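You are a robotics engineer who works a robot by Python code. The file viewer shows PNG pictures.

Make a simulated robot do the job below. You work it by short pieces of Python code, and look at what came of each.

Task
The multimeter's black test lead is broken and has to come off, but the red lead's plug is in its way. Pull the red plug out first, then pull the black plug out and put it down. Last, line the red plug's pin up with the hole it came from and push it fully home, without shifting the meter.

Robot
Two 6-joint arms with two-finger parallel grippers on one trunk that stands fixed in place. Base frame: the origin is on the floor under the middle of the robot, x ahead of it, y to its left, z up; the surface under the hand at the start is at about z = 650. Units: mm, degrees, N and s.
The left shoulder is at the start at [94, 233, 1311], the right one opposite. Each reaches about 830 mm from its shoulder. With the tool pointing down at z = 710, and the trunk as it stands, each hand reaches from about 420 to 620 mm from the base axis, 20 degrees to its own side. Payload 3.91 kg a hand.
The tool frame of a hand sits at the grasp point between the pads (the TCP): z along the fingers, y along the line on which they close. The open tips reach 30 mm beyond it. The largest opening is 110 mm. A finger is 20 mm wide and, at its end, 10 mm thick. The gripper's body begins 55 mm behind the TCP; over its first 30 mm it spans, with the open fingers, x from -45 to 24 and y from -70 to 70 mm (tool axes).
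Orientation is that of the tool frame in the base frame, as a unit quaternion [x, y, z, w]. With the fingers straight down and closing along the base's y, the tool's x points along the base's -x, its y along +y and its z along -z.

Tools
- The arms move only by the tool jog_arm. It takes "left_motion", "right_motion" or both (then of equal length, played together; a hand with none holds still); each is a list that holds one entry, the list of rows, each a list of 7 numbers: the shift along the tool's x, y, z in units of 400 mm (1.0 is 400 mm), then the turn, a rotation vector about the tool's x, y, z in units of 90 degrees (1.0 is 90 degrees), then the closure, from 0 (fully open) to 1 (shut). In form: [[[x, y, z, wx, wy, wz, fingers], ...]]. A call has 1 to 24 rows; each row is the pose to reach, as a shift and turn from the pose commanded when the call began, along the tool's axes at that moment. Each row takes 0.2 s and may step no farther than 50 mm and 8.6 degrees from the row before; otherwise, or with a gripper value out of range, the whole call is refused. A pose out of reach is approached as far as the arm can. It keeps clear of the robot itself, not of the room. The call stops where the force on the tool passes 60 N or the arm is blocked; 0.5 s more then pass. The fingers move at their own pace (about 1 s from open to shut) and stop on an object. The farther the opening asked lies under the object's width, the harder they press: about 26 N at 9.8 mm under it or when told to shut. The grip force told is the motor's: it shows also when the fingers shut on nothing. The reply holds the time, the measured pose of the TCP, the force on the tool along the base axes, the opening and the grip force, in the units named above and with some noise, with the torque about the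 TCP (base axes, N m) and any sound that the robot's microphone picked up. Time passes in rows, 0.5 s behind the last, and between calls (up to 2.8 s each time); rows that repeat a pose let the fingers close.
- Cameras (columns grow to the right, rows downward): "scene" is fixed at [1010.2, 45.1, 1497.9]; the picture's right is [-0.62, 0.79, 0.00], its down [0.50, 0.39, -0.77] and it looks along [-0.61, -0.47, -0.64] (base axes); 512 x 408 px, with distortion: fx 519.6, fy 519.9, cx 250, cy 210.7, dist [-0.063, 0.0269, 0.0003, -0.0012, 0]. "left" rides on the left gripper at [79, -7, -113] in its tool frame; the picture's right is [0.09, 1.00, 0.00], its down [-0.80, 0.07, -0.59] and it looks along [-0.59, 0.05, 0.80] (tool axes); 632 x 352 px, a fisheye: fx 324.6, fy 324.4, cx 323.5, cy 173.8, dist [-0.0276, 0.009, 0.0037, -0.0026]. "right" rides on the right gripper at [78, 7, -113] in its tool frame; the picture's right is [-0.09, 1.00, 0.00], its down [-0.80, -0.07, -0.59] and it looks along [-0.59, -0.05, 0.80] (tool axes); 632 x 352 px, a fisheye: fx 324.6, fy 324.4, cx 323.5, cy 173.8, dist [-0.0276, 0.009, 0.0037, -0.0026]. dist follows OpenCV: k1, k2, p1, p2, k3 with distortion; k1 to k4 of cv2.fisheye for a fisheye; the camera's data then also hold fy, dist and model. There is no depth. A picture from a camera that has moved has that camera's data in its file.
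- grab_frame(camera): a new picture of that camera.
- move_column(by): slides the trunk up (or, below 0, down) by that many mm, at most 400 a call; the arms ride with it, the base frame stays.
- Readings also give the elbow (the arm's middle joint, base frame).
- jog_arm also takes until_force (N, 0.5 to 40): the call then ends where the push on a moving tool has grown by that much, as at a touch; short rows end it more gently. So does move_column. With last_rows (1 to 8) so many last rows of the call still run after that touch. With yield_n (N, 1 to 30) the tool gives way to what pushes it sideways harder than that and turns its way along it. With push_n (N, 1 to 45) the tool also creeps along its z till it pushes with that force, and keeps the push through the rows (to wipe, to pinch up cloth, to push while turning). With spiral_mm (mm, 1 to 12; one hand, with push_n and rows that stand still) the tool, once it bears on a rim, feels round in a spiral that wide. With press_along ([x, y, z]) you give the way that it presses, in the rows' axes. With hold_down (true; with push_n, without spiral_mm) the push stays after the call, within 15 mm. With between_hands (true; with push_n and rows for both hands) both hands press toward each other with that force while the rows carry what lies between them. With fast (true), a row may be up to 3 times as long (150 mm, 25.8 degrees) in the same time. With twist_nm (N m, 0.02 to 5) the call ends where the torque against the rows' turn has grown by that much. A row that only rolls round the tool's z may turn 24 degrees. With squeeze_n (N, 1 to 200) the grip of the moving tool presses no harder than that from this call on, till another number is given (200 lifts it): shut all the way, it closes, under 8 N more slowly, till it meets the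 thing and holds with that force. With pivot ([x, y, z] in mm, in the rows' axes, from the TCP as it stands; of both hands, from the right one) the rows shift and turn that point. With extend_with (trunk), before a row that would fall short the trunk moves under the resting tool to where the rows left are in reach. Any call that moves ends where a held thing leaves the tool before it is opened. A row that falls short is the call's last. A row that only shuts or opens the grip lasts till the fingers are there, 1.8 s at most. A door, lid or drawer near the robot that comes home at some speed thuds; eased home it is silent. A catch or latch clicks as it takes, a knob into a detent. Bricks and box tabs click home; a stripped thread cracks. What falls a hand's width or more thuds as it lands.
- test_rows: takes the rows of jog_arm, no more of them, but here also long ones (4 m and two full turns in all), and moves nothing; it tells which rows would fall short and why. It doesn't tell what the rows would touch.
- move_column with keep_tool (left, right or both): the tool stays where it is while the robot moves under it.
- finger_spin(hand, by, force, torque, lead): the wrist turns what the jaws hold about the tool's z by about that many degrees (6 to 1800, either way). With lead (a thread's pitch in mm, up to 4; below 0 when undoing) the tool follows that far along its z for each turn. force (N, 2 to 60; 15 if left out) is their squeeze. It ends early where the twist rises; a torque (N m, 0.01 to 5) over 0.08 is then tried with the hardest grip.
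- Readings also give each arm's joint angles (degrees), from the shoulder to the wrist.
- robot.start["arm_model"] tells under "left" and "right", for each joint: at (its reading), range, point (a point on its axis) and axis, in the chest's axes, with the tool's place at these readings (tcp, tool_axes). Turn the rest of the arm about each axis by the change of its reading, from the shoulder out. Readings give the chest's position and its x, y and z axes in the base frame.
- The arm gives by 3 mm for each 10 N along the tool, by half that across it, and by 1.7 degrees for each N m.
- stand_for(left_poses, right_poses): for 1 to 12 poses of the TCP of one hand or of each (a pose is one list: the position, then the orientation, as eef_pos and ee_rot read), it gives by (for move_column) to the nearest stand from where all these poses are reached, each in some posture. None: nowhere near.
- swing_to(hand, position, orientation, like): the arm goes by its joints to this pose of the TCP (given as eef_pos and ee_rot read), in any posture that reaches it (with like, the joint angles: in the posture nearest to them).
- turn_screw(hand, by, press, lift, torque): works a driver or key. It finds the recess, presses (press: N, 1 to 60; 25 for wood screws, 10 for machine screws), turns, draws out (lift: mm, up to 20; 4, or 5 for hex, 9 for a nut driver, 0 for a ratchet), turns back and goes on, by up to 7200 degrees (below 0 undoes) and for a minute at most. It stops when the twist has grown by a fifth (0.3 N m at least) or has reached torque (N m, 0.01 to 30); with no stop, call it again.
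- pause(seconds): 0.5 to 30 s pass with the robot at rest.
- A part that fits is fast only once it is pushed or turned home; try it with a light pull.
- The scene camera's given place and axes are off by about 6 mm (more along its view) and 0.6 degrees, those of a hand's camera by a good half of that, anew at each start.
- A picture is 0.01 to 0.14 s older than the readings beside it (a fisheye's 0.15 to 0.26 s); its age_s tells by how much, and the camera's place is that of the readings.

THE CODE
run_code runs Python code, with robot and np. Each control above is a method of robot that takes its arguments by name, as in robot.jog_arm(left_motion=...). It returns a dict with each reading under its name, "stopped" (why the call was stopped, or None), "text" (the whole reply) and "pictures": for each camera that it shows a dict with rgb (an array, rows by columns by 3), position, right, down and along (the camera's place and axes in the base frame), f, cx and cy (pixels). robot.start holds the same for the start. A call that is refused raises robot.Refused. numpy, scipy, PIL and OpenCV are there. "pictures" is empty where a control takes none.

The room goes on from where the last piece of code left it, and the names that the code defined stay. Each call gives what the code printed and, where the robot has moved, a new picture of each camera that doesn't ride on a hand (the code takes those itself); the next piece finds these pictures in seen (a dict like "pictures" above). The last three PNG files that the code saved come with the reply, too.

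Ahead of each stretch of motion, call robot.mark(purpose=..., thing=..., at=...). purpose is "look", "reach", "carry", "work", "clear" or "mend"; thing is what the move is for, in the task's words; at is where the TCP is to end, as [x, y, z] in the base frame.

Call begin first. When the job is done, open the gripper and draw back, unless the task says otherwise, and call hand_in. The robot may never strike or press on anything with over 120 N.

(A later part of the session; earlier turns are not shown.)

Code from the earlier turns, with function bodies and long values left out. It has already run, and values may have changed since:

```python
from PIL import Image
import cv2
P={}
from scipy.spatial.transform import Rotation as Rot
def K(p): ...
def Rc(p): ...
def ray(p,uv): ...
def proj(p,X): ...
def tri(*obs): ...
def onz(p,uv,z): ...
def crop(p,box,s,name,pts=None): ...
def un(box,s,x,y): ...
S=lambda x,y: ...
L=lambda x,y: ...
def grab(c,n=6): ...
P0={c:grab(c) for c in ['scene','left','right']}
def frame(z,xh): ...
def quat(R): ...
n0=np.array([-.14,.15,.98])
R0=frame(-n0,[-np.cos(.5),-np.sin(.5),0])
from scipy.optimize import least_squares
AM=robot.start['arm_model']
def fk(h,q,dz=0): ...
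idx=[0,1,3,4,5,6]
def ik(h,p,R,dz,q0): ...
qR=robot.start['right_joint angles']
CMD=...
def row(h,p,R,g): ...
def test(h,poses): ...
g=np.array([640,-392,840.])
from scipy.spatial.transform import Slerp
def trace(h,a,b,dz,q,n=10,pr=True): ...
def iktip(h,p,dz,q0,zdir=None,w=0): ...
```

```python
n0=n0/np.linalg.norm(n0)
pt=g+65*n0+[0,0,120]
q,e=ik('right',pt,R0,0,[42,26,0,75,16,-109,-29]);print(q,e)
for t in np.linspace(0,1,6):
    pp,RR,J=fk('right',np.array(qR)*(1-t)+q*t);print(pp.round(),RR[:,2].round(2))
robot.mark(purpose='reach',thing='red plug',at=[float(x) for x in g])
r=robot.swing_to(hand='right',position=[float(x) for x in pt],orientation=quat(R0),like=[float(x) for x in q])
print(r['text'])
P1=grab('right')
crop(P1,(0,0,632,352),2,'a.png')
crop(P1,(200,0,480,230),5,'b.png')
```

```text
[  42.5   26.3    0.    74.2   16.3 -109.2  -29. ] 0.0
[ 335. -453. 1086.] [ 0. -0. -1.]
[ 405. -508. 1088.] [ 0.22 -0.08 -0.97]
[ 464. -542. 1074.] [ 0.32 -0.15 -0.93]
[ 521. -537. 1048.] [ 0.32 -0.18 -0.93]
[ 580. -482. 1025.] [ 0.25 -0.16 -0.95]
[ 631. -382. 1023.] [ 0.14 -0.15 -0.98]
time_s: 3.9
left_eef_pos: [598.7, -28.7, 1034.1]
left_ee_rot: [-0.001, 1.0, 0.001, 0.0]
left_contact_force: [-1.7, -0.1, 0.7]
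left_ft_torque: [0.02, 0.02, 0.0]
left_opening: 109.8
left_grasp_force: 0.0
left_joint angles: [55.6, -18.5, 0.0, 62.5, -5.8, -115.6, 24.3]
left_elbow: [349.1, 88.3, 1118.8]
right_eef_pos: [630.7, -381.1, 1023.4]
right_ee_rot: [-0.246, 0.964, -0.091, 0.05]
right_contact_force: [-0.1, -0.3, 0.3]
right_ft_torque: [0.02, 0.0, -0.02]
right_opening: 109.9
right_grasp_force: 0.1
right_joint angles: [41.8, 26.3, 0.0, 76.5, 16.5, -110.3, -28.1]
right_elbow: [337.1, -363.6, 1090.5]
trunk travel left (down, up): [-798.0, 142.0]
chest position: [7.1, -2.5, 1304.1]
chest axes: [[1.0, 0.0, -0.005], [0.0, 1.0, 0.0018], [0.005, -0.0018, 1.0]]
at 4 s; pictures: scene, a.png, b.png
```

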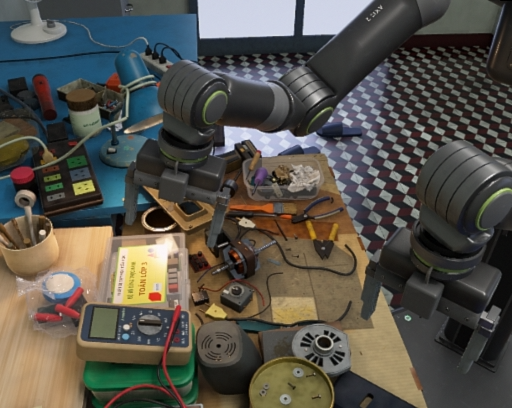

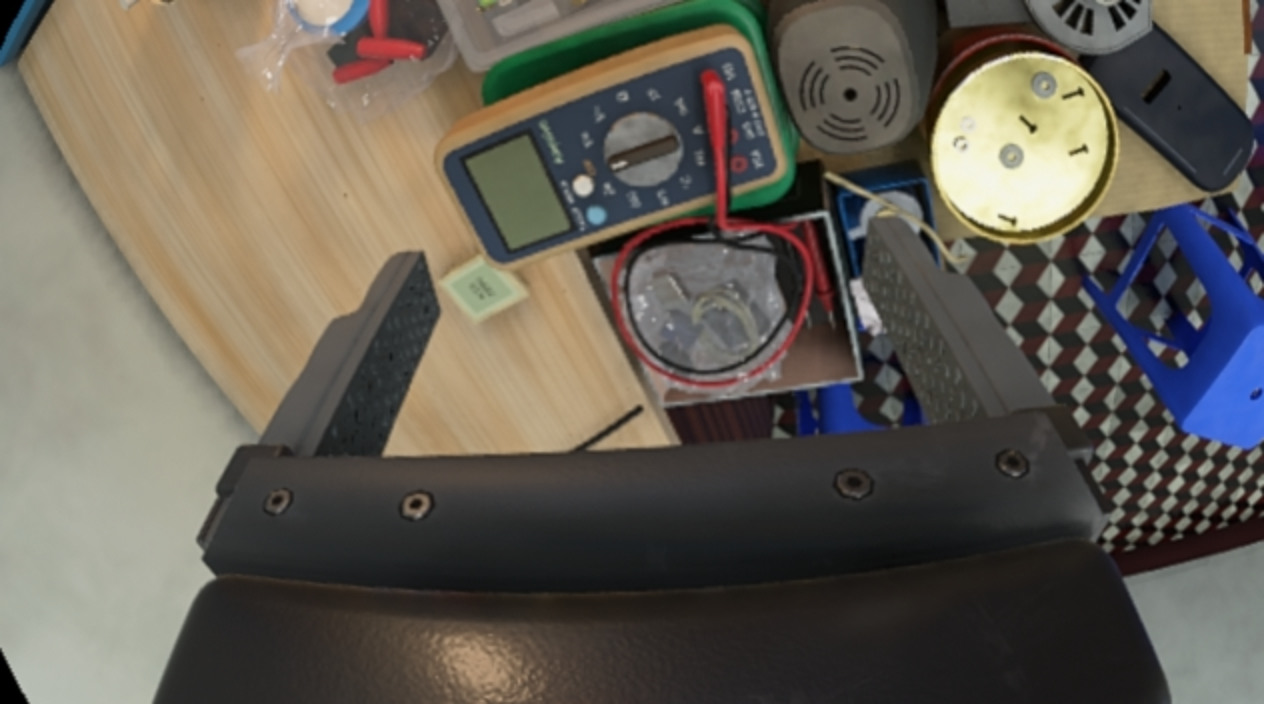

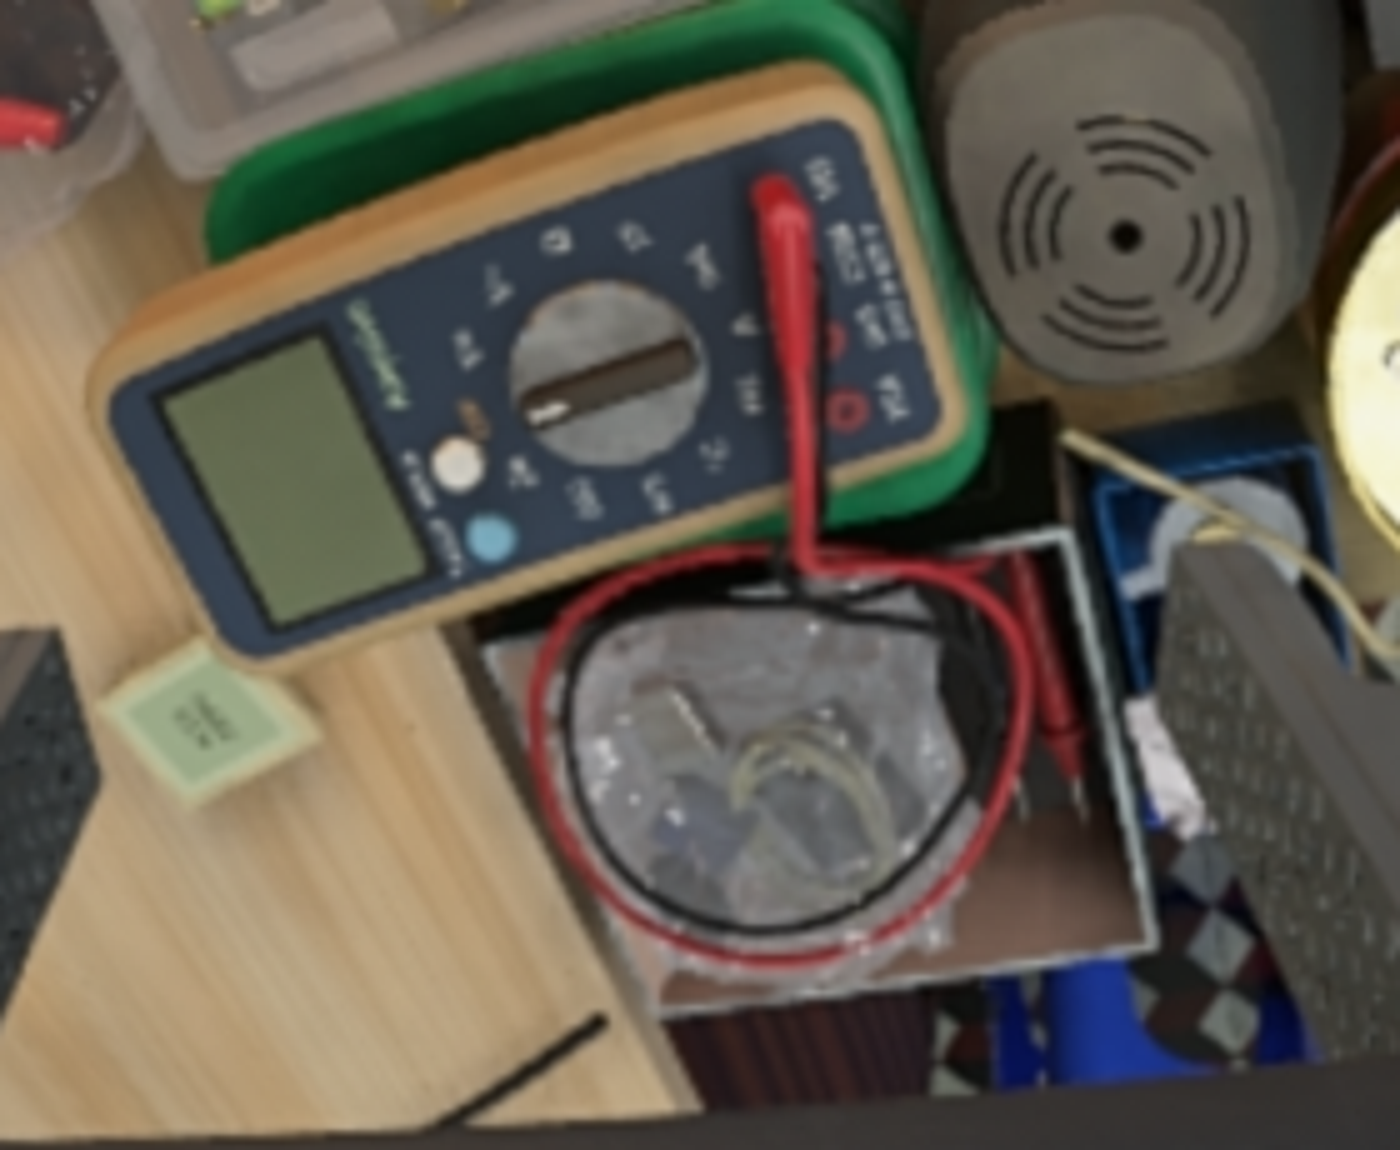

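```python
r=robot.move_column(by=-120)
print(r['text'])
P2=grab('right');L2=grab('left')
crop(P2,(0,0,632,352),2,'a.png')
crop(P2,(150,10,430,230),5,'b.png')
crop(L2,(0,0,632,352),2,'c.png')
```

```text
time_s: 5.9
left_eef_pos: [599.1, -27.8, 914.1]
left_ee_rot: [-0.001, 1.0, 0.001, 0.0]
left_contact_force: [0.1, 0.9, -0.3]
left_ft_torque: [-0.01, -0.03, 0.02]
left_opening: 109.8
left_grasp_force: 0.1
left_joint angles: [55.7, -18.5, 0.0, 62.6, -5.7, -115.7, 24.2]
left_elbow: [349.6, 85.9, 1001.0]
right_eef_pos: [631.4, -381.4, 904.9]
right_ee_rot: [-0.246, 0.964, -0.091, 0.05]
right_contact_force: [-0.1, 0.4, 0.1]
right_ft_torque: [0.02, -0.02, 0.01]
right_opening: 109.9
right_grasp_force: 0.1
right_joint angles: [42.0, 26.3, 0.0, 76.4, 16.5, -110.5, -28.2]
right_elbow: [334.8, -361.6, 971.5]
trunk travel left (down, up): [-678.0, 262.0]
chest position: [6.5, -2.4, 1181.4]
chest axes: [[1.0, 0.0, -0.0048], [0.0, 1.0, 0.0017], [0.0048, -0.0017, 1.0]]
at 6 s; pictures: scene, a.png, b.png, c.png
```

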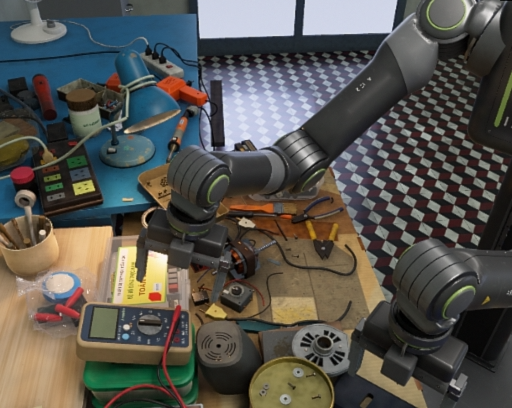

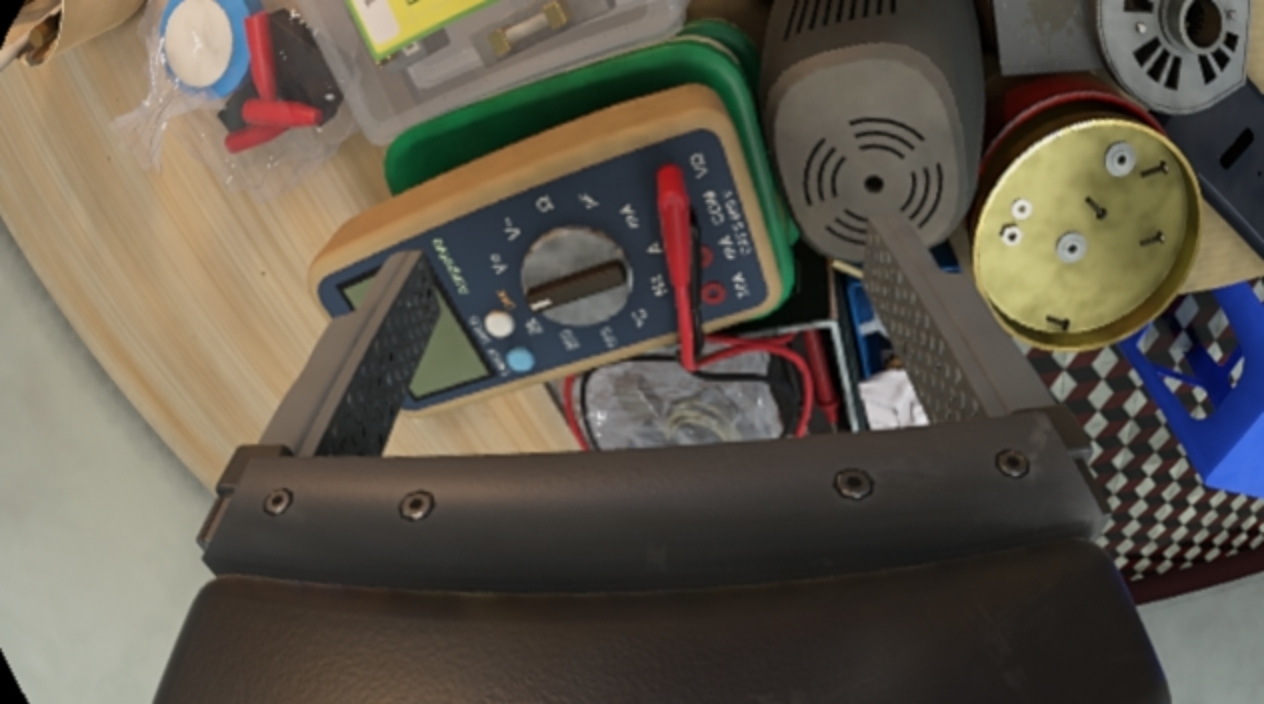

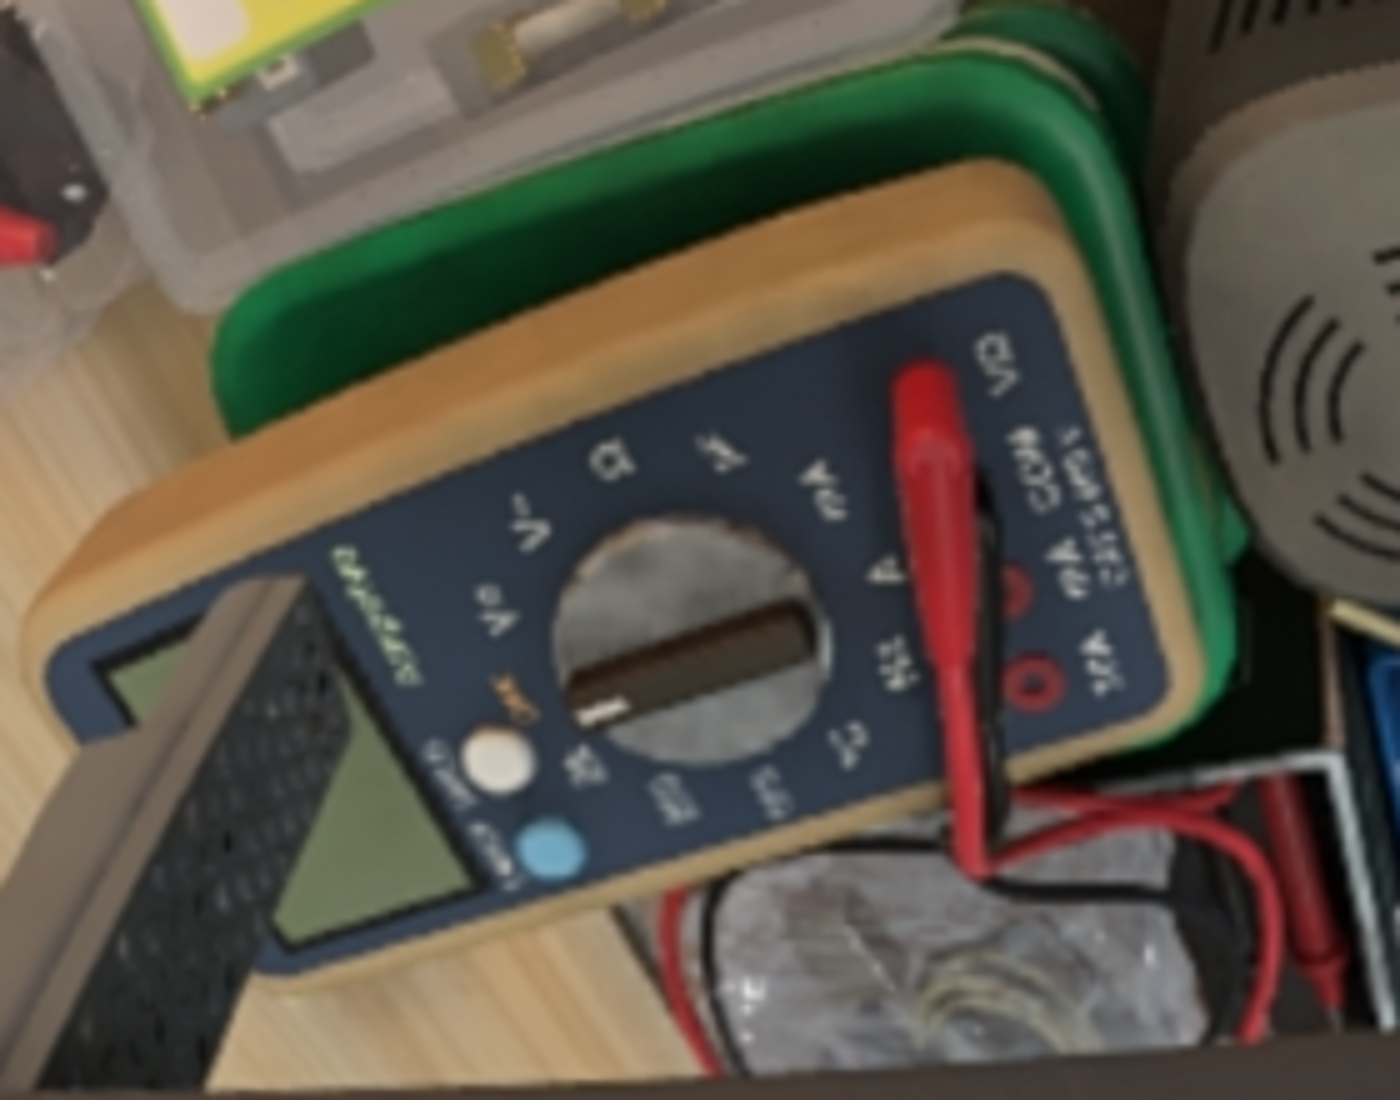

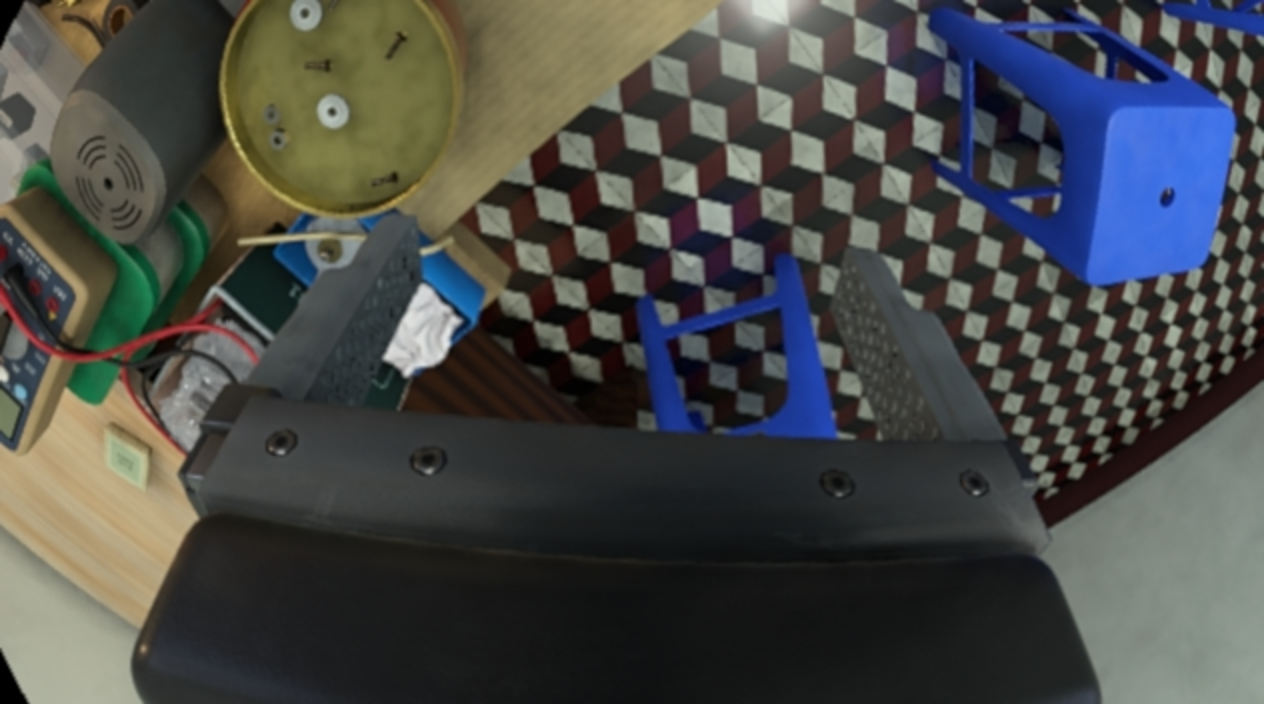

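```python
A=lambda x,y:(P1,un((200,0),5,x,y))
B=lambda x,y:(P2,un((150,10),5,x,y))
OBS={'blue':[S(514,459),L(343,691),A(492,538),B(551,848)],
'white':[S(519,402),L(296,644),A(458,465),B(499,764)],
'10A':[S(821,480),L(477,447),A(847,410),B(1035,683)],
'dTL':[S(298,466),L(285,828),A(279,624),B(293,945)],
'dTR':[S(326,283),L(148,686),A(164,399),B(107,668)],
'dBL':[S(449,470),L(333,738),A(424,570),B(476,884)],
'spk':[S(1072,514),L(650,158),A(1125,236),(P2,un((0,0),2,874,183.5)),(L2,un((0,0),2,108.5,184)),(P0['right'],un((0,0),2,835,381))]}
X={}
for k,o in OBS.items():
    X[k],e=tri(*o);print(k,X[k],e,tri(o[2],o[3]))
v0=np.array([.73,.68,0]);u0=np.cross(n0,v0);u0/=np.linalg.norm(u0);v0=np.cross(u0,n0)
O0=X['10A'].copy()
def rect(p,O,u,v,ur=(-150,30),vr=(-80,25),s=6):
    U,V=np.meshgrid(np.arange(ur[0],ur[1],1/s),np.arange(vr[0],vr[1],1/s))
    m=proj(p,O+U[...,None]*u+V[...,None]*v).reshape(U.shape+(2,)).astype(np.float32)
    return cv2.remap(p['rgb'],m[...,0],m[...,1],cv2.INTER_CUBIC)
ims=[rect(p,O0,u0,v0) for p in [P0['scene'],P0['left'],P1,P2]]
Image.fromarray(np.vstack([np.hstack(ims[:2]),np.hstack(ims[2:])])).save('a.png')
crop(P1,(140,110,240,240),9,'b.png');crop(P1,(415,95,535,225),9,'c.png')
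```

```text
blue [ 735.2 -412.4  829.2] [4.2, 3.0, 3.3, 1.2] (array([ 729.6, -409.9,  835.1]), [0.9, 0.9])
white [ 722.  -425.1  829.4] [4.2, 3.2, 3.1, 1.7] (array([ 715.4, -422.2,  837.3]), [0.5, 0.5])
10A [ 679.4 -356.3  809.6] [5.4, 3.6, 3.3, 1.8] (array([ 675.4, -355. ,  815.8]), [0.8, 0.8])
dTL [ 774.9 -448.9  838.2] [4.1, 4.1, 3.3, 2.2] (array([ 765.1, -444.7,  847.8]), [0.6, 0.6])
dTR [ 731.9 -490.9  837.2] [3.9, 3.3, 3.7, 1.4] (array([ 723.5, -484.9,  847.1]), [1.0, 1.0])
dBL [ 749.1 -422.3  830.6] [3.7, 3.0, 2.4, 1.7] (array([ 744.1, -420. ,  835.9]), [0.2, 0.2])
spk [ 624.4 -317.1  770.9] [6.2, 2.7, 3.6, 2.3, 1.4, 0.9] (array([ 623.1, -314.4,  770.7]), [0.6, 0.6])
at 6 s; pictures: b.png, c.png
```

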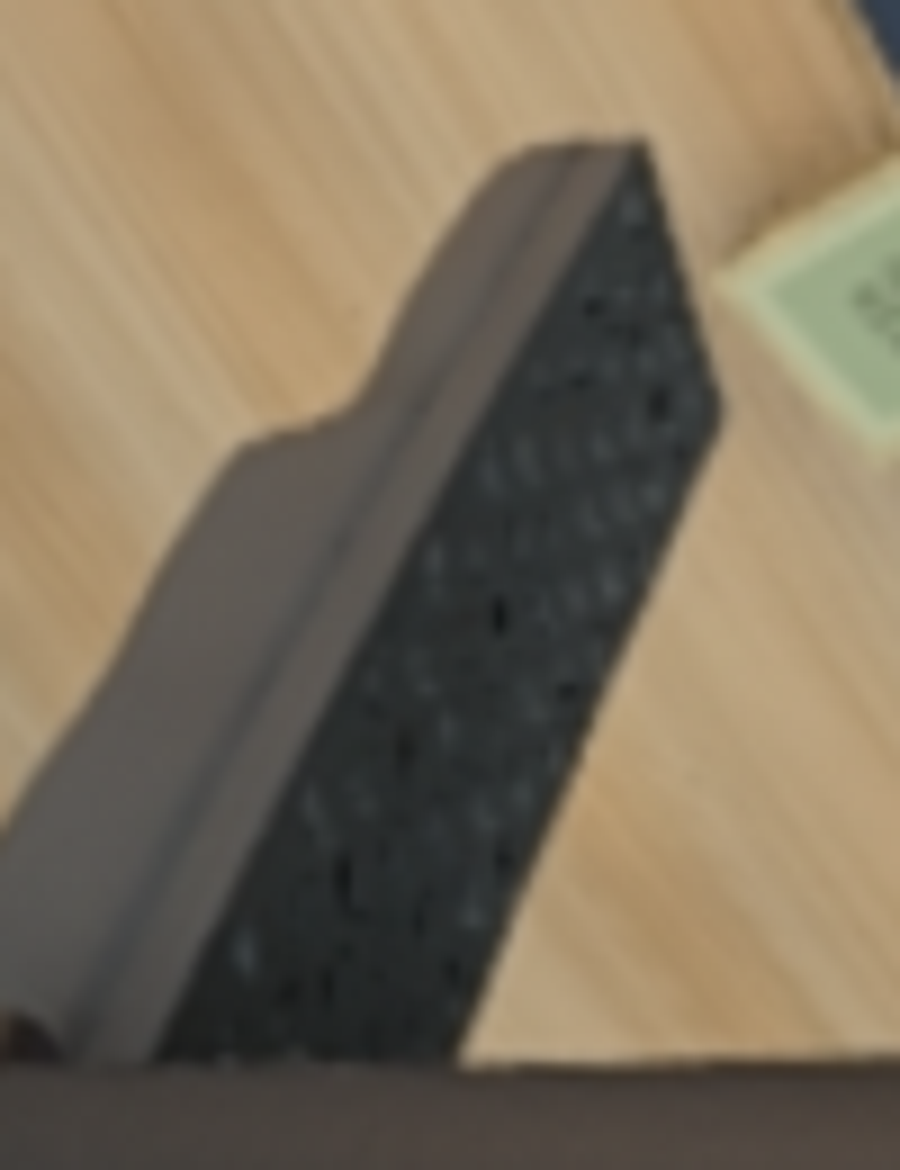

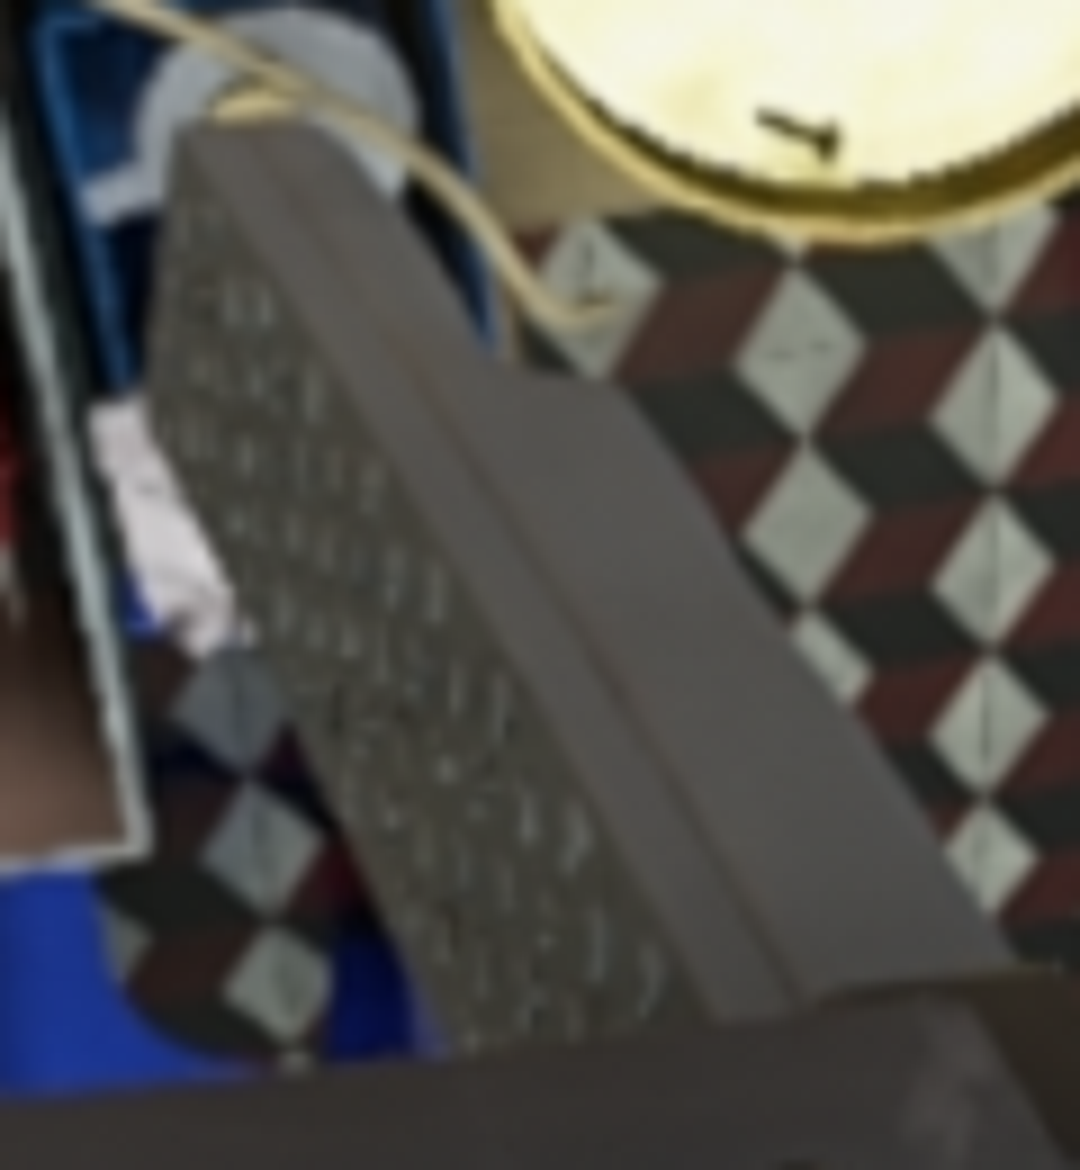

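```python
def pose(r,h): return np.array(r[h+'_eef_pos'],float),Rot.from_quat(r[h+'_ee_rot']).as_matrix()
rr=robot.grab_frame(camera='right');print(rr.keys())
for h,p,r_ in [('right',P2,r),('left',L2,r),('right',P0['right'],robot.start),('left',P0['left'],robot.start)]:
    t,R=pose(r_,h);print(h,(R.T@(p['position']-t)).round(2),(R.T@Rc(p)).T.round(4).tolist())
print([robot.grab_frame(camera='right')['pictures']['right']['position'] for i in range(4)])
Image.fromarray(np.vstack([np.hstack(ims[:2]),np.hstack(ims[2:])])).resize((1620,945)).save('a.png')
crop(L2,(130,90,250,220),9,'b.png');crop(L2,(400,110,520,230),9,'c.png')
```

```text
dict_keys(['stopped', 'text', 'taken', 'pictures'])
right [  79.31    5.91 -112.91] [[-0.0872, 0.9962, -0.0007], [-0.8017, -0.0706, -0.5936], [-0.5913, -0.0512, 0.8048]]
left [  77.71   -7.12 -113.01] [[0.0876, 0.9962, -0.0002], [-0.8027, 0.0704, -0.5923], [-0.59, 0.0521, 0.8058]]
right [  78.53    6.97 -114.86] [[-0.0893, 0.996, -0.0038], [-0.8006, -0.0741, -0.5946], [-0.5924, -0.0501, 0.804]]
left [  78.11   -5.42 -111.91] [[0.0858, 0.9963, -0.0009], [-0.8023, 0.0686, -0.5929], [-0.5906, 0.0516, 0.8053]]
[array([ 543.4, -397.6, 1010.1]), array([ 543.4, -397.6, 1010.1]), array([ 543.4, -397.6, 1010.1]), array([ 543.4, -397.6, 1010.1])]
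at 6 s; pictures: a.png, b.png, c.png
```

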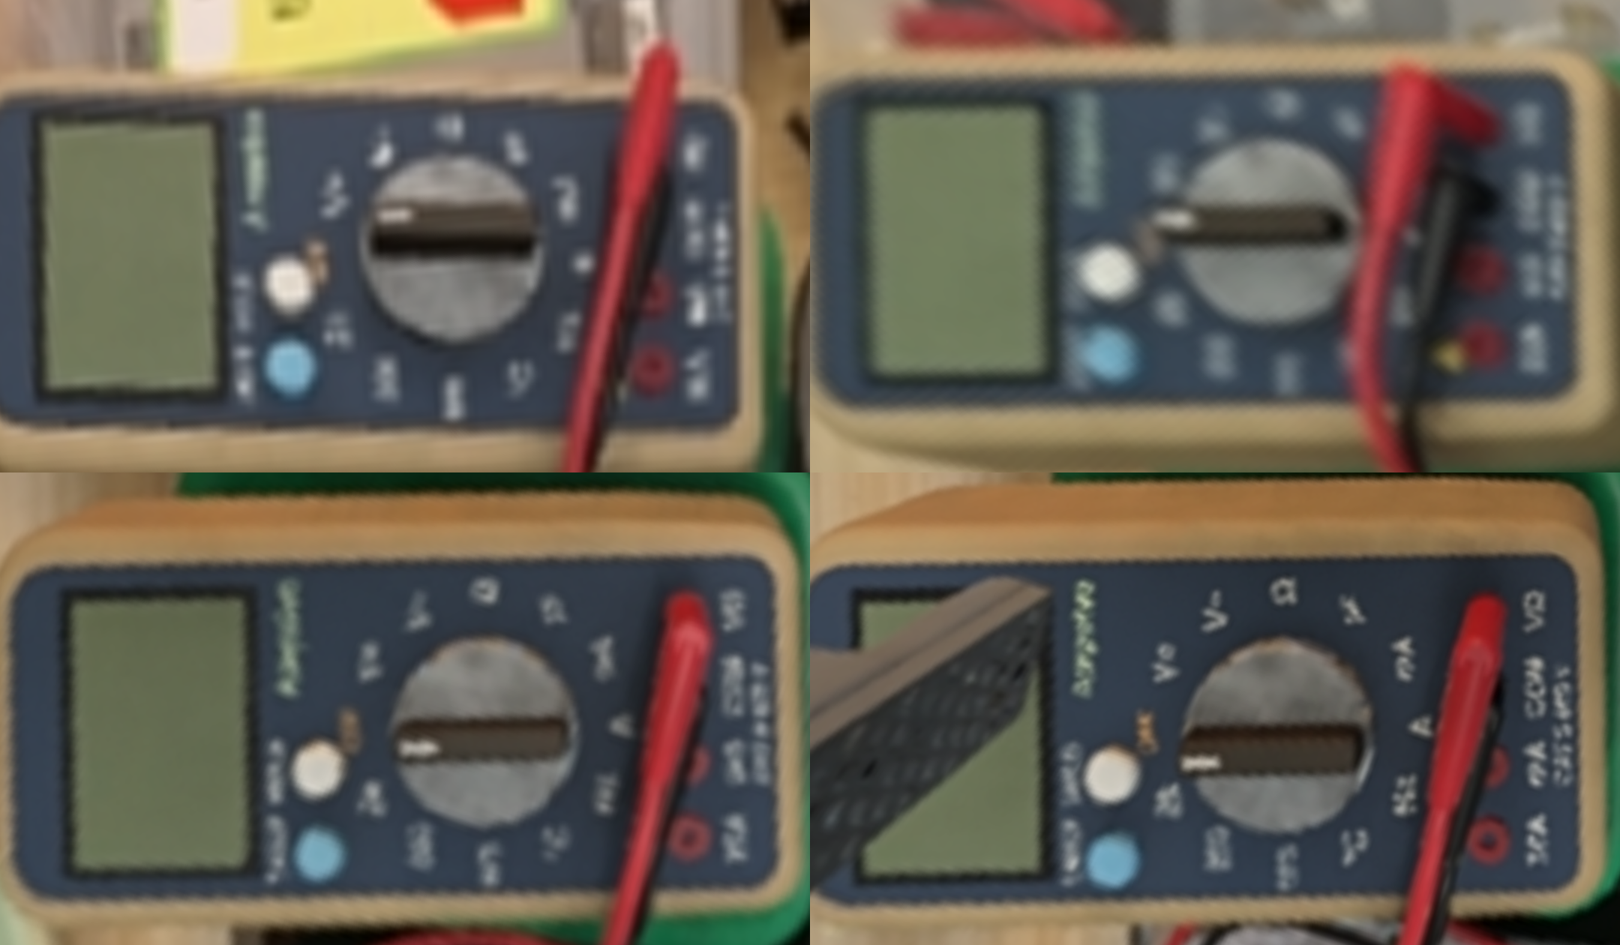

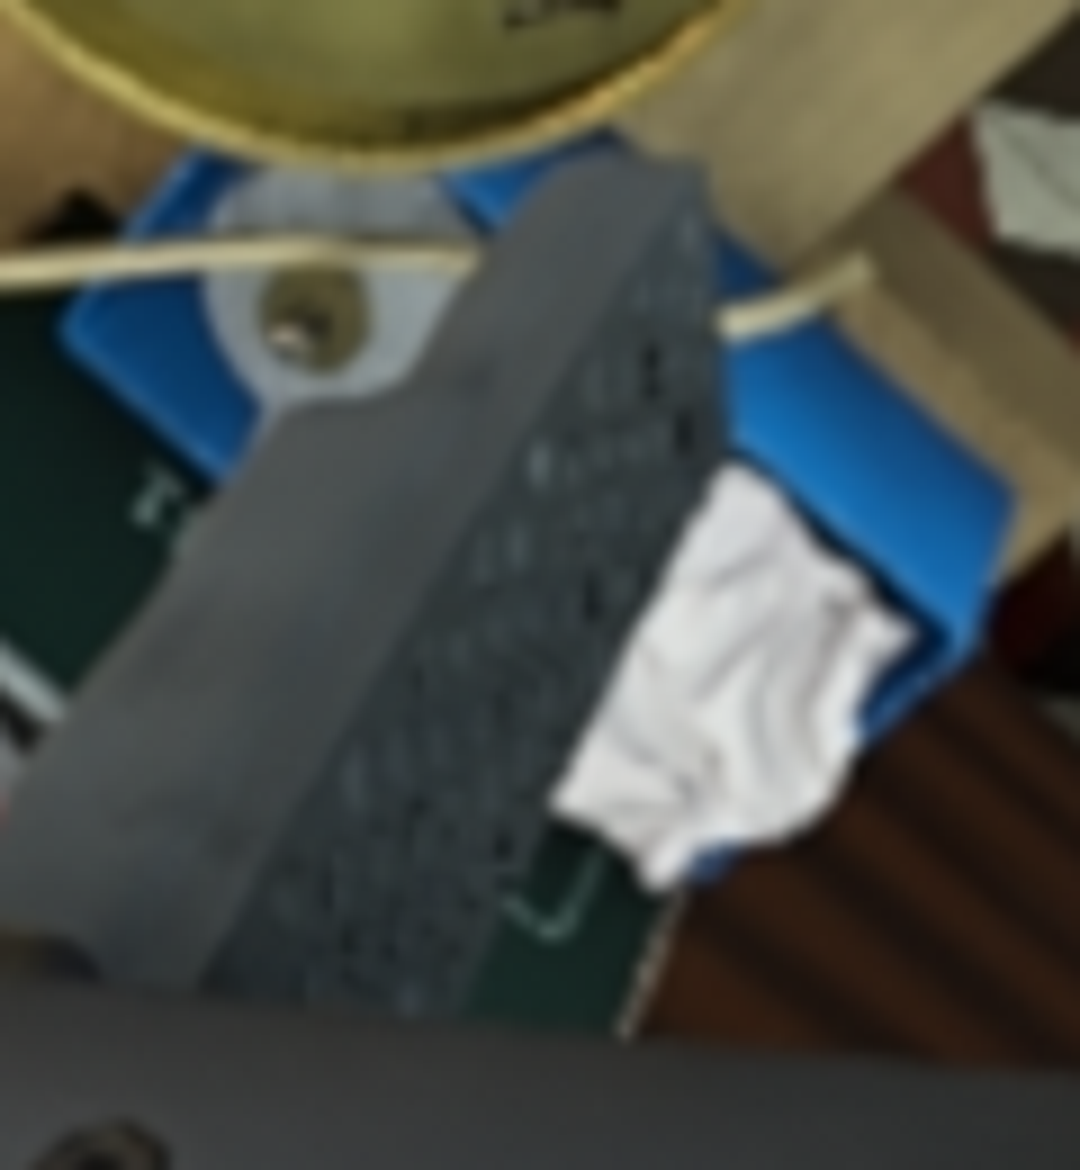

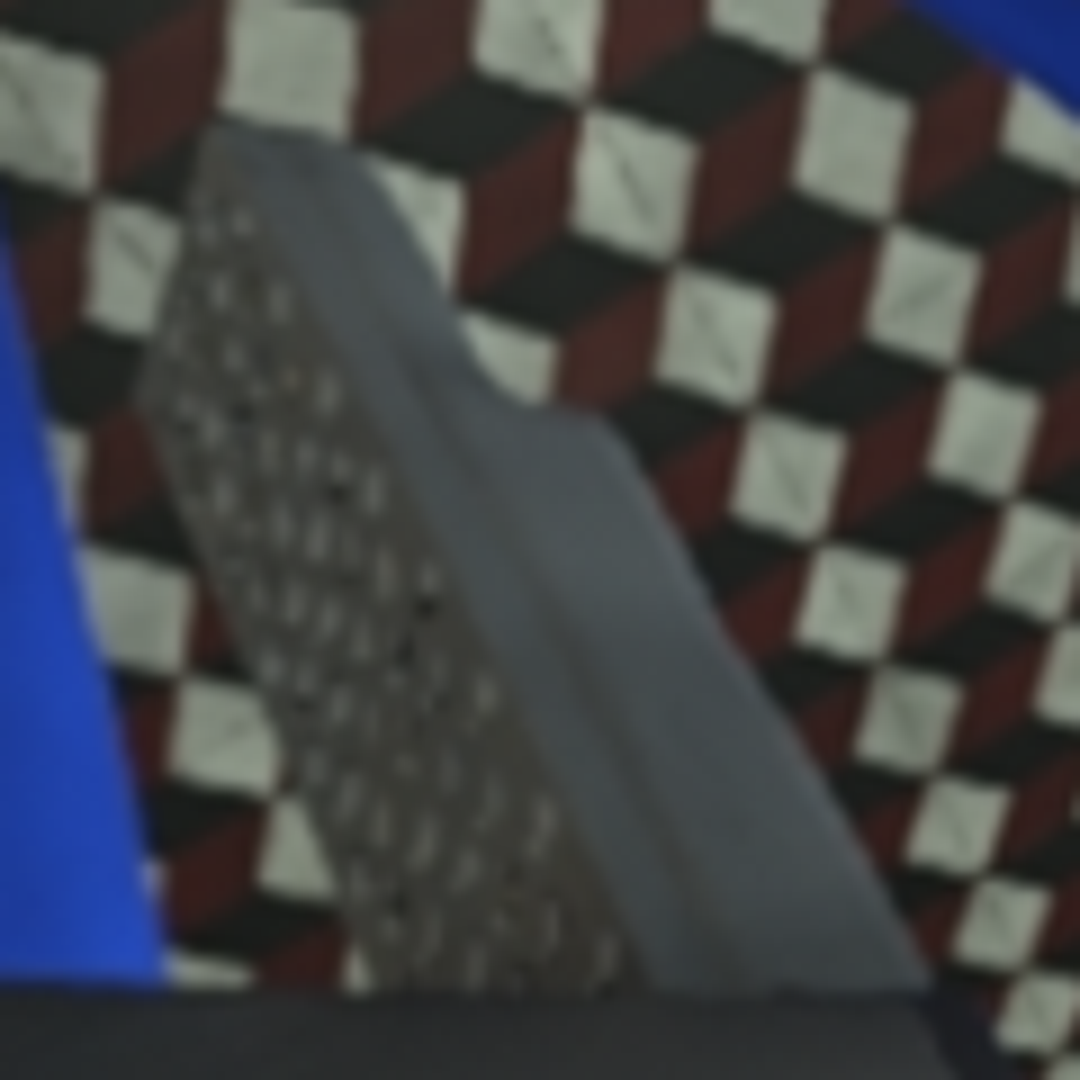

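```python
def orth(M): 
    U,_,Vt=np.linalg.svd(M);return U@Vt
MNT={'right':(np.array([78.4,7,-113]),orth(np.array([[-0.0872,0.9962,0],[-0.802,-0.0704,-0.593],[-0.591,-0.0517,0.805]]).T)),
     'left':(np.array([78.5,-7,-113]),orth(np.array([[0.0872,0.9962,0],[-0.802,0.0704,-0.593],[-0.591,0.0517,0.805]]).T))}
for p,c in [(P['scene'],'scene'),(P0['scene'],'scene'),(P['left'],'left'),(P0['left'],'left'),(L2,'left'),(P0['right'],'right'),(P1,'right'),(P2,'right')]: p['cam']=c
def toolcam(h,p):
    q=dict(p);q['position']=MNT[h][0];q['right'],q['down'],q['along']=MNT[h][1].T;return q
TC={'right':toolcam('right',P2),'left':toolcam('left',L2)}
FING=[('right',[10,-55,30],un((140,110),9,645,138)),('right',[-10,-55,30],un((140,110),9,724,415)),('right',[10,55,30],un((415,95),9,183,124)),('right',[-10,55,30],un((415,95),9,143,400)),
('left',[10,-55,30],un((130,90),9,700,160)),('left',[-10,-55,30],un((130,90),9,735,440)),('left',[10,55,30],un((400,110),9,212,122)),('left',[-10,55,30],un((400,110),9,133,395))]
for h,x,uv in FING: print(h,x,(proj(TC[h],x)-uv).round(1))
# label matches
gr=[cv2.GaussianBlur(cv2.cvtColor(i,cv2.COLOR_RGB2GRAY).astype(np.float32),(0,0),s) for i,s in zip(ims,[3,2,4,5])]
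labs={'VO':(735,610,16,26),'COM':(735,687,14,36),'mA':(737,762,14,26),'10At':(739,838,16,32),'ohm':(484,591,22,20),'dio':(553,609,22,22),'Vd':(418,610,22,26),'Va':(371,660,20,26),'mA2':(603,656,20,26),'hfe':(489,865,20,26),'ncv':(421,847,22,28),'brand':(289,637,20,66),'C':(555,843,20,22)}
off=[(-36,14),(-18,-15),(0,0),(-10,2)]
views=[P0['scene'],P0['left'],P1,P2]
for k,(x,y,w,h_) in labs.items():
    x=int(x/.75);y=int(y/.75-630);w=int(w/.75);h_=int(h_/.75)
    T=gr[2][y-h_:y+h_+1,x-w:x+w+1];o=[];sc=[]
    for i in range(4):
        cx=int(x+off[i][0]/.75);cy=int(y+off[i][1]/.75);m=22
        G=np.pad(gr[i],60,mode='edge')
        res=cv2.matchTemplate(G[cy+60-h_-m:cy+60+h_+m+1,cx+60-w-m:cx+60+w+m+1],T,cv2.TM_CCOEFF_NORMED)
        _,mx,_,l=cv2.minMaxLoc(res);sc.append((round(mx,2),l))
        if mx>.75 and 0<l[0]<2*m and 0<l[1]<2*m:
            o.append((views[i],tuple(proj(views[i],O0+(-150+(cx-m+l[0])/6)*u0+(-80+(cy-m+l[1])/6)*v0))))
    OBS['f_'+k]=o;print(k,sc)
H=lambda p,x,y:(p,un((0,0),2,x,y))
S3=lambda x,y:(P['scene'],un((0,0),3,x,y))
OBS['w1']=[S3(856,1197),H(P0['left'],405,63),H(L2,332.5,111.5),H(P1,1011.5,156),H(P2,1071.5,247.5)]
OBS['w2']=[S3(894,1118),H(L2,305.5,13),H(P1,1044,85),H(P2,1121.5,159)]
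OBS['redlab']=[S(688,220),L(218,150),H(P0['right'],640,371)]
OBS['carton']=[L(888,432),A(1072,530),B(1338,753)]
OBS['tag']=[L(548,962),A(207,722),H(L2,127,457)]
def corr(p,d):
    q=dict(p);R=Rc(p);q['position']=p['position']+R@d[:3];q['right'],q['down'],q['along']=(R@Rot.from_rotvec(np.radians(d[3:])).as_matrix()).T;return q
def BA():
    ks=list(OBS);x0=np.r_[np.zeros(18),np.concatenate([tri(*OBS[k])[0] for k in ks])]
    byv={}
    for i,k in enumerate(ks):
        for p,uv in OBS[k]: byv.setdefault(id(p),[p,[],[]]);byv[id(p)][1].append(i);byv[id(p)][2].append(uv)
    def f(x):
        D={'scene':x[:6],'left':x[6:12],'right':x[12:18]};Xs=x[18:].reshape(-1,3);res=[]
        for p,ii,uv in byv.values(): res.append(((proj(corr(p,D[p['cam']]),Xs[ii])-np.array(uv).squeeze())/.35).ravel())
        for h,xx,uv in FING: res.append((proj(corr(TC[h],D[h]),xx)-uv)/.7)
        res+= [D['scene']/[4,4,8,.4,.4,.4],D['left']/[2.2,2.2,2.2,.22,.22,.22],D['right']/[2.2,2.2,2.2,.22,.22,.22]]
        return np.concatenate(res)
    s=least_squares(f,x0,loss='soft_l1',f_scale=2);x=s.x
    print('rms',np.sqrt(np.mean(s.fun**2)),s.fun[-18-2*len(FING):].round(1))
    return {'scene':x[:6],'left':x[6:12],'right':x[12:18]},dict(zip(ks,x[18:].reshape(-1,3)))
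D,X=BA()
for k in D: print(k,D[k].round(2))
for k in X: print(k,X[k].round(1))
F=np.array([X[k] for k in X if k.startswith('f_')]);c=F.mean(0);n=np.linalg.svd(F-c)[2][2];n*=np.sign(n[2]);print(n,np.degrees(np.arccos(n[2])),{k:round((X[k]-c)@n,1) for k in X})
```

```text
right [10, -55, 30] [ 3.8 -0.8]
right [-10, -55, 30] [4.3 0.6]
right [10, 55, 30] [-3.6 -1.2]
right [-10, 55, 30] [-2.1  2.2]
left [10, -55, 30] [ 8.5 -0. ]
left [-10, -55, 30] [7.6 3. ]
left [10, 55, 30] [8.9 1.2]
left [-10, 55, 30] [8.4 3. ]
VO [(0.93, (18, 26)), (0.97, (28, 23)), (1.0, (22, 22)), (0.98, (25, 20))]
COM [(0.84, (17, 27)), (0.92, (29, 27)), (1.0, (22, 22)), (0.94, (25, 22))]
mA [(0.88, (20, 25)), (0.92, (29, 24)), (1.0, (22, 22)), (0.89, (24, 24))]
10At [(0.91, (21, 19)), (0.94, (30, 19)), (1.0, (22, 22)), (0.95, (24, 22))]
ohm [(0.98, (23, 15)), (0.97, (29, 22)), (1.0, (22, 22)), (0.98, (21, 20))]
dio [(0.93, (21, 19)), (0.97, (29, 24)), (1.0, (22, 22)), (0.96, (23, 22))]
Vd [(0.94, (23, 14)), (0.86, (25, 20)), (1.0, (22, 22)), (0.98, (18, 21))]
Va [(0.94, (24, 12)), (0.83, (27, 21)), (1.0, (22, 22)), (0.98, (17, 21))]
mA2 [(0.91, (22, 23)), (0.78, (18, 17)), (1.0, (22, 22)), (0.96, (23, 22))]
hfe [(0.95, (23, 13)), (0.91, (31, 19)), (1.0, (22, 22)), (0.95, (18, 23))]
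ncv [(0.97, (23, 10)), (0.96, (30, 19)), (1.0, (22, 22)), (0.95, (17, 25))]
brand [(0.91, (25, 7)), (0.92, (30, 19)), (1.0, (22, 22)), (0.95, (16, 19))]
C [(0.94, (23, 15)), (0.8, (32, 23)), (1.0, (22, 22)), (0.88, (21, 25))]
rms 0.9726864901077613 [ 0.  -2.9  0.9  0.4 -1.3 -0.8  0.1  5.6  0.7 -1.6 -0.1  2.  -0.1 -0.7
 -0.1  2.1  1.   0.5  1.1  0.4  0.1 -0.2  2.3 -0.  -0.4 -1.4 -0.4 -0.5
  0.7 -0.5  2.2 -0.6 -1.4 -3.2]
scene [ 4.12  2.11  8.63  0.16  0.03 -0.08]
left [ 5.   -0.   -0.79 -0.31 -0.08 -0.11]
right [ 1.62 -1.07  4.89 -0.12 -0.31 -0.71]
blue [ 733.4 -409.8  831.3]
white [ 720.3 -422.2  832. ]
10A [ 678.7 -355.3  810.7]
dTL [ 772.5 -445.   841.3]
dTR [ 729.8 -486.1  841.2]
dBL [ 747.1 -419.4  833. ]
spk [ 624.8 -316.8  769.8]
f_VO [ 636.3 -382.1  807.5]
f_COM [ 649.  -370.4  807.1]
f_mA [ 660.7 -358.8  807.3]
f_10At [ 672.  -347.4  807.4]
f_ohm [ 669.7 -423.9  820.5]
f_dio [ 662.7 -410.3  816.9]
f_Vd [ 682.3 -431.3  824.1]
f_Va [ 697.2 -431.2  826.2]
f_mA2 [ 662.7 -395.7  814.8]
f_hfe [ 712.8 -382.3  819.9]
f_ncv [ 719.7 -395.5  823.6]
f_brand [ 705.1 -447.4  830.3]
f_C [ 699.8 -375.   816.6]
w1 [ 610.1 -188.4  717.5]
w2 [ 555.6 -200.4  717.8]
redlab [ 608.6 -488.8  756.8]
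carton [ 709.9 -278.7  737.8]
tag [ 910.8 -476.9  730.4]
[-0.1581529   0.1742856   0.97191162] 13.61202793587072 {'blue': np.float64(2.8), 'white': np.float64(3.5), '10A': np.float64(1.0), 'dTL': np.float64(0.2), 'dTR': np.float64(-0.2), 'dBL': np.float64(0.7), 'spk': np.float64(-23.5), 'f_VO': np.float64(-0.1), 'f_COM': np.float64(-0.4), 'f_mA': np.float64(-0.0), 'f_10At': np.float64(0.2), 'f_ohm': np.float64(0.0), 'f_dio': np.float64(-0.0), 'f_Vd': np.float64(0.2), 'f_Va': np.float64(-0.1), 'f_mA2': np.float64(0.5), 'f_hfe': np.float64(-0.2), 'f_ncv': np.float64(0.1), 'f_brand': np.float64(-0.1), 'f_C': np.float64(-0.0), 'w1': np.float64(-49.7), 'w2': np.float64(-42.8), 'redlab': np.float64(-63.6), 'carton': np.float64(-61.4), 'tag': np.float64(-134.9)}
at 6 s; pictures: none, as the robot has not moved
```

```python
C=lambda p:corr(p,D[p['cam']])
v=(X['f_10At']-X['f_VO'])+(X['dTL']-X['dTR']);v-=n*(v@n);v/=np.linalg.norm(v);u=np.cross(n,v)
O=X['10A']-n*((X['10A']-c)@n);M=np.stack([v,u,n],1)
print(O,M.round(3))
loc=lambda x:(M.T@(np.array(x)-O)).round(1)
ims=[rect(C(p),O,u,v,(-50,30),(-75,25),7) for p in [P0['scene'],P0['left'],L2,P1,P2]]
for i in ims:
    for k in range(4): cv2.drawMarker(i,(350,int((75-16.6*k)*7)),(0,255,255),cv2.MARKER_CROSS,10,1)
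Image.fromarray(np.hstack(ims[:3])).save('a.png');Image.fromarray(np.hstack(ims[3:])).save('b.png')
for p in [P0['scene'],P0['left'],L2,P1,P2]: print(loc(C(p)['position']))
```

```text
[ 678.90231058 -355.43434428  809.72891941] [[ 0.72  -0.676 -0.158]
 [ 0.694  0.698  0.174]
 [-0.007 -0.235  0.972]]
[506.7 -99.9 680.4]
[109.2 256.5 409.4]
[110.  282.8 293.6]
[-125.9  -10.9  319.1]
[-125.8   16.   204.3]
at 6 s; pictures: a.png, b.png
```

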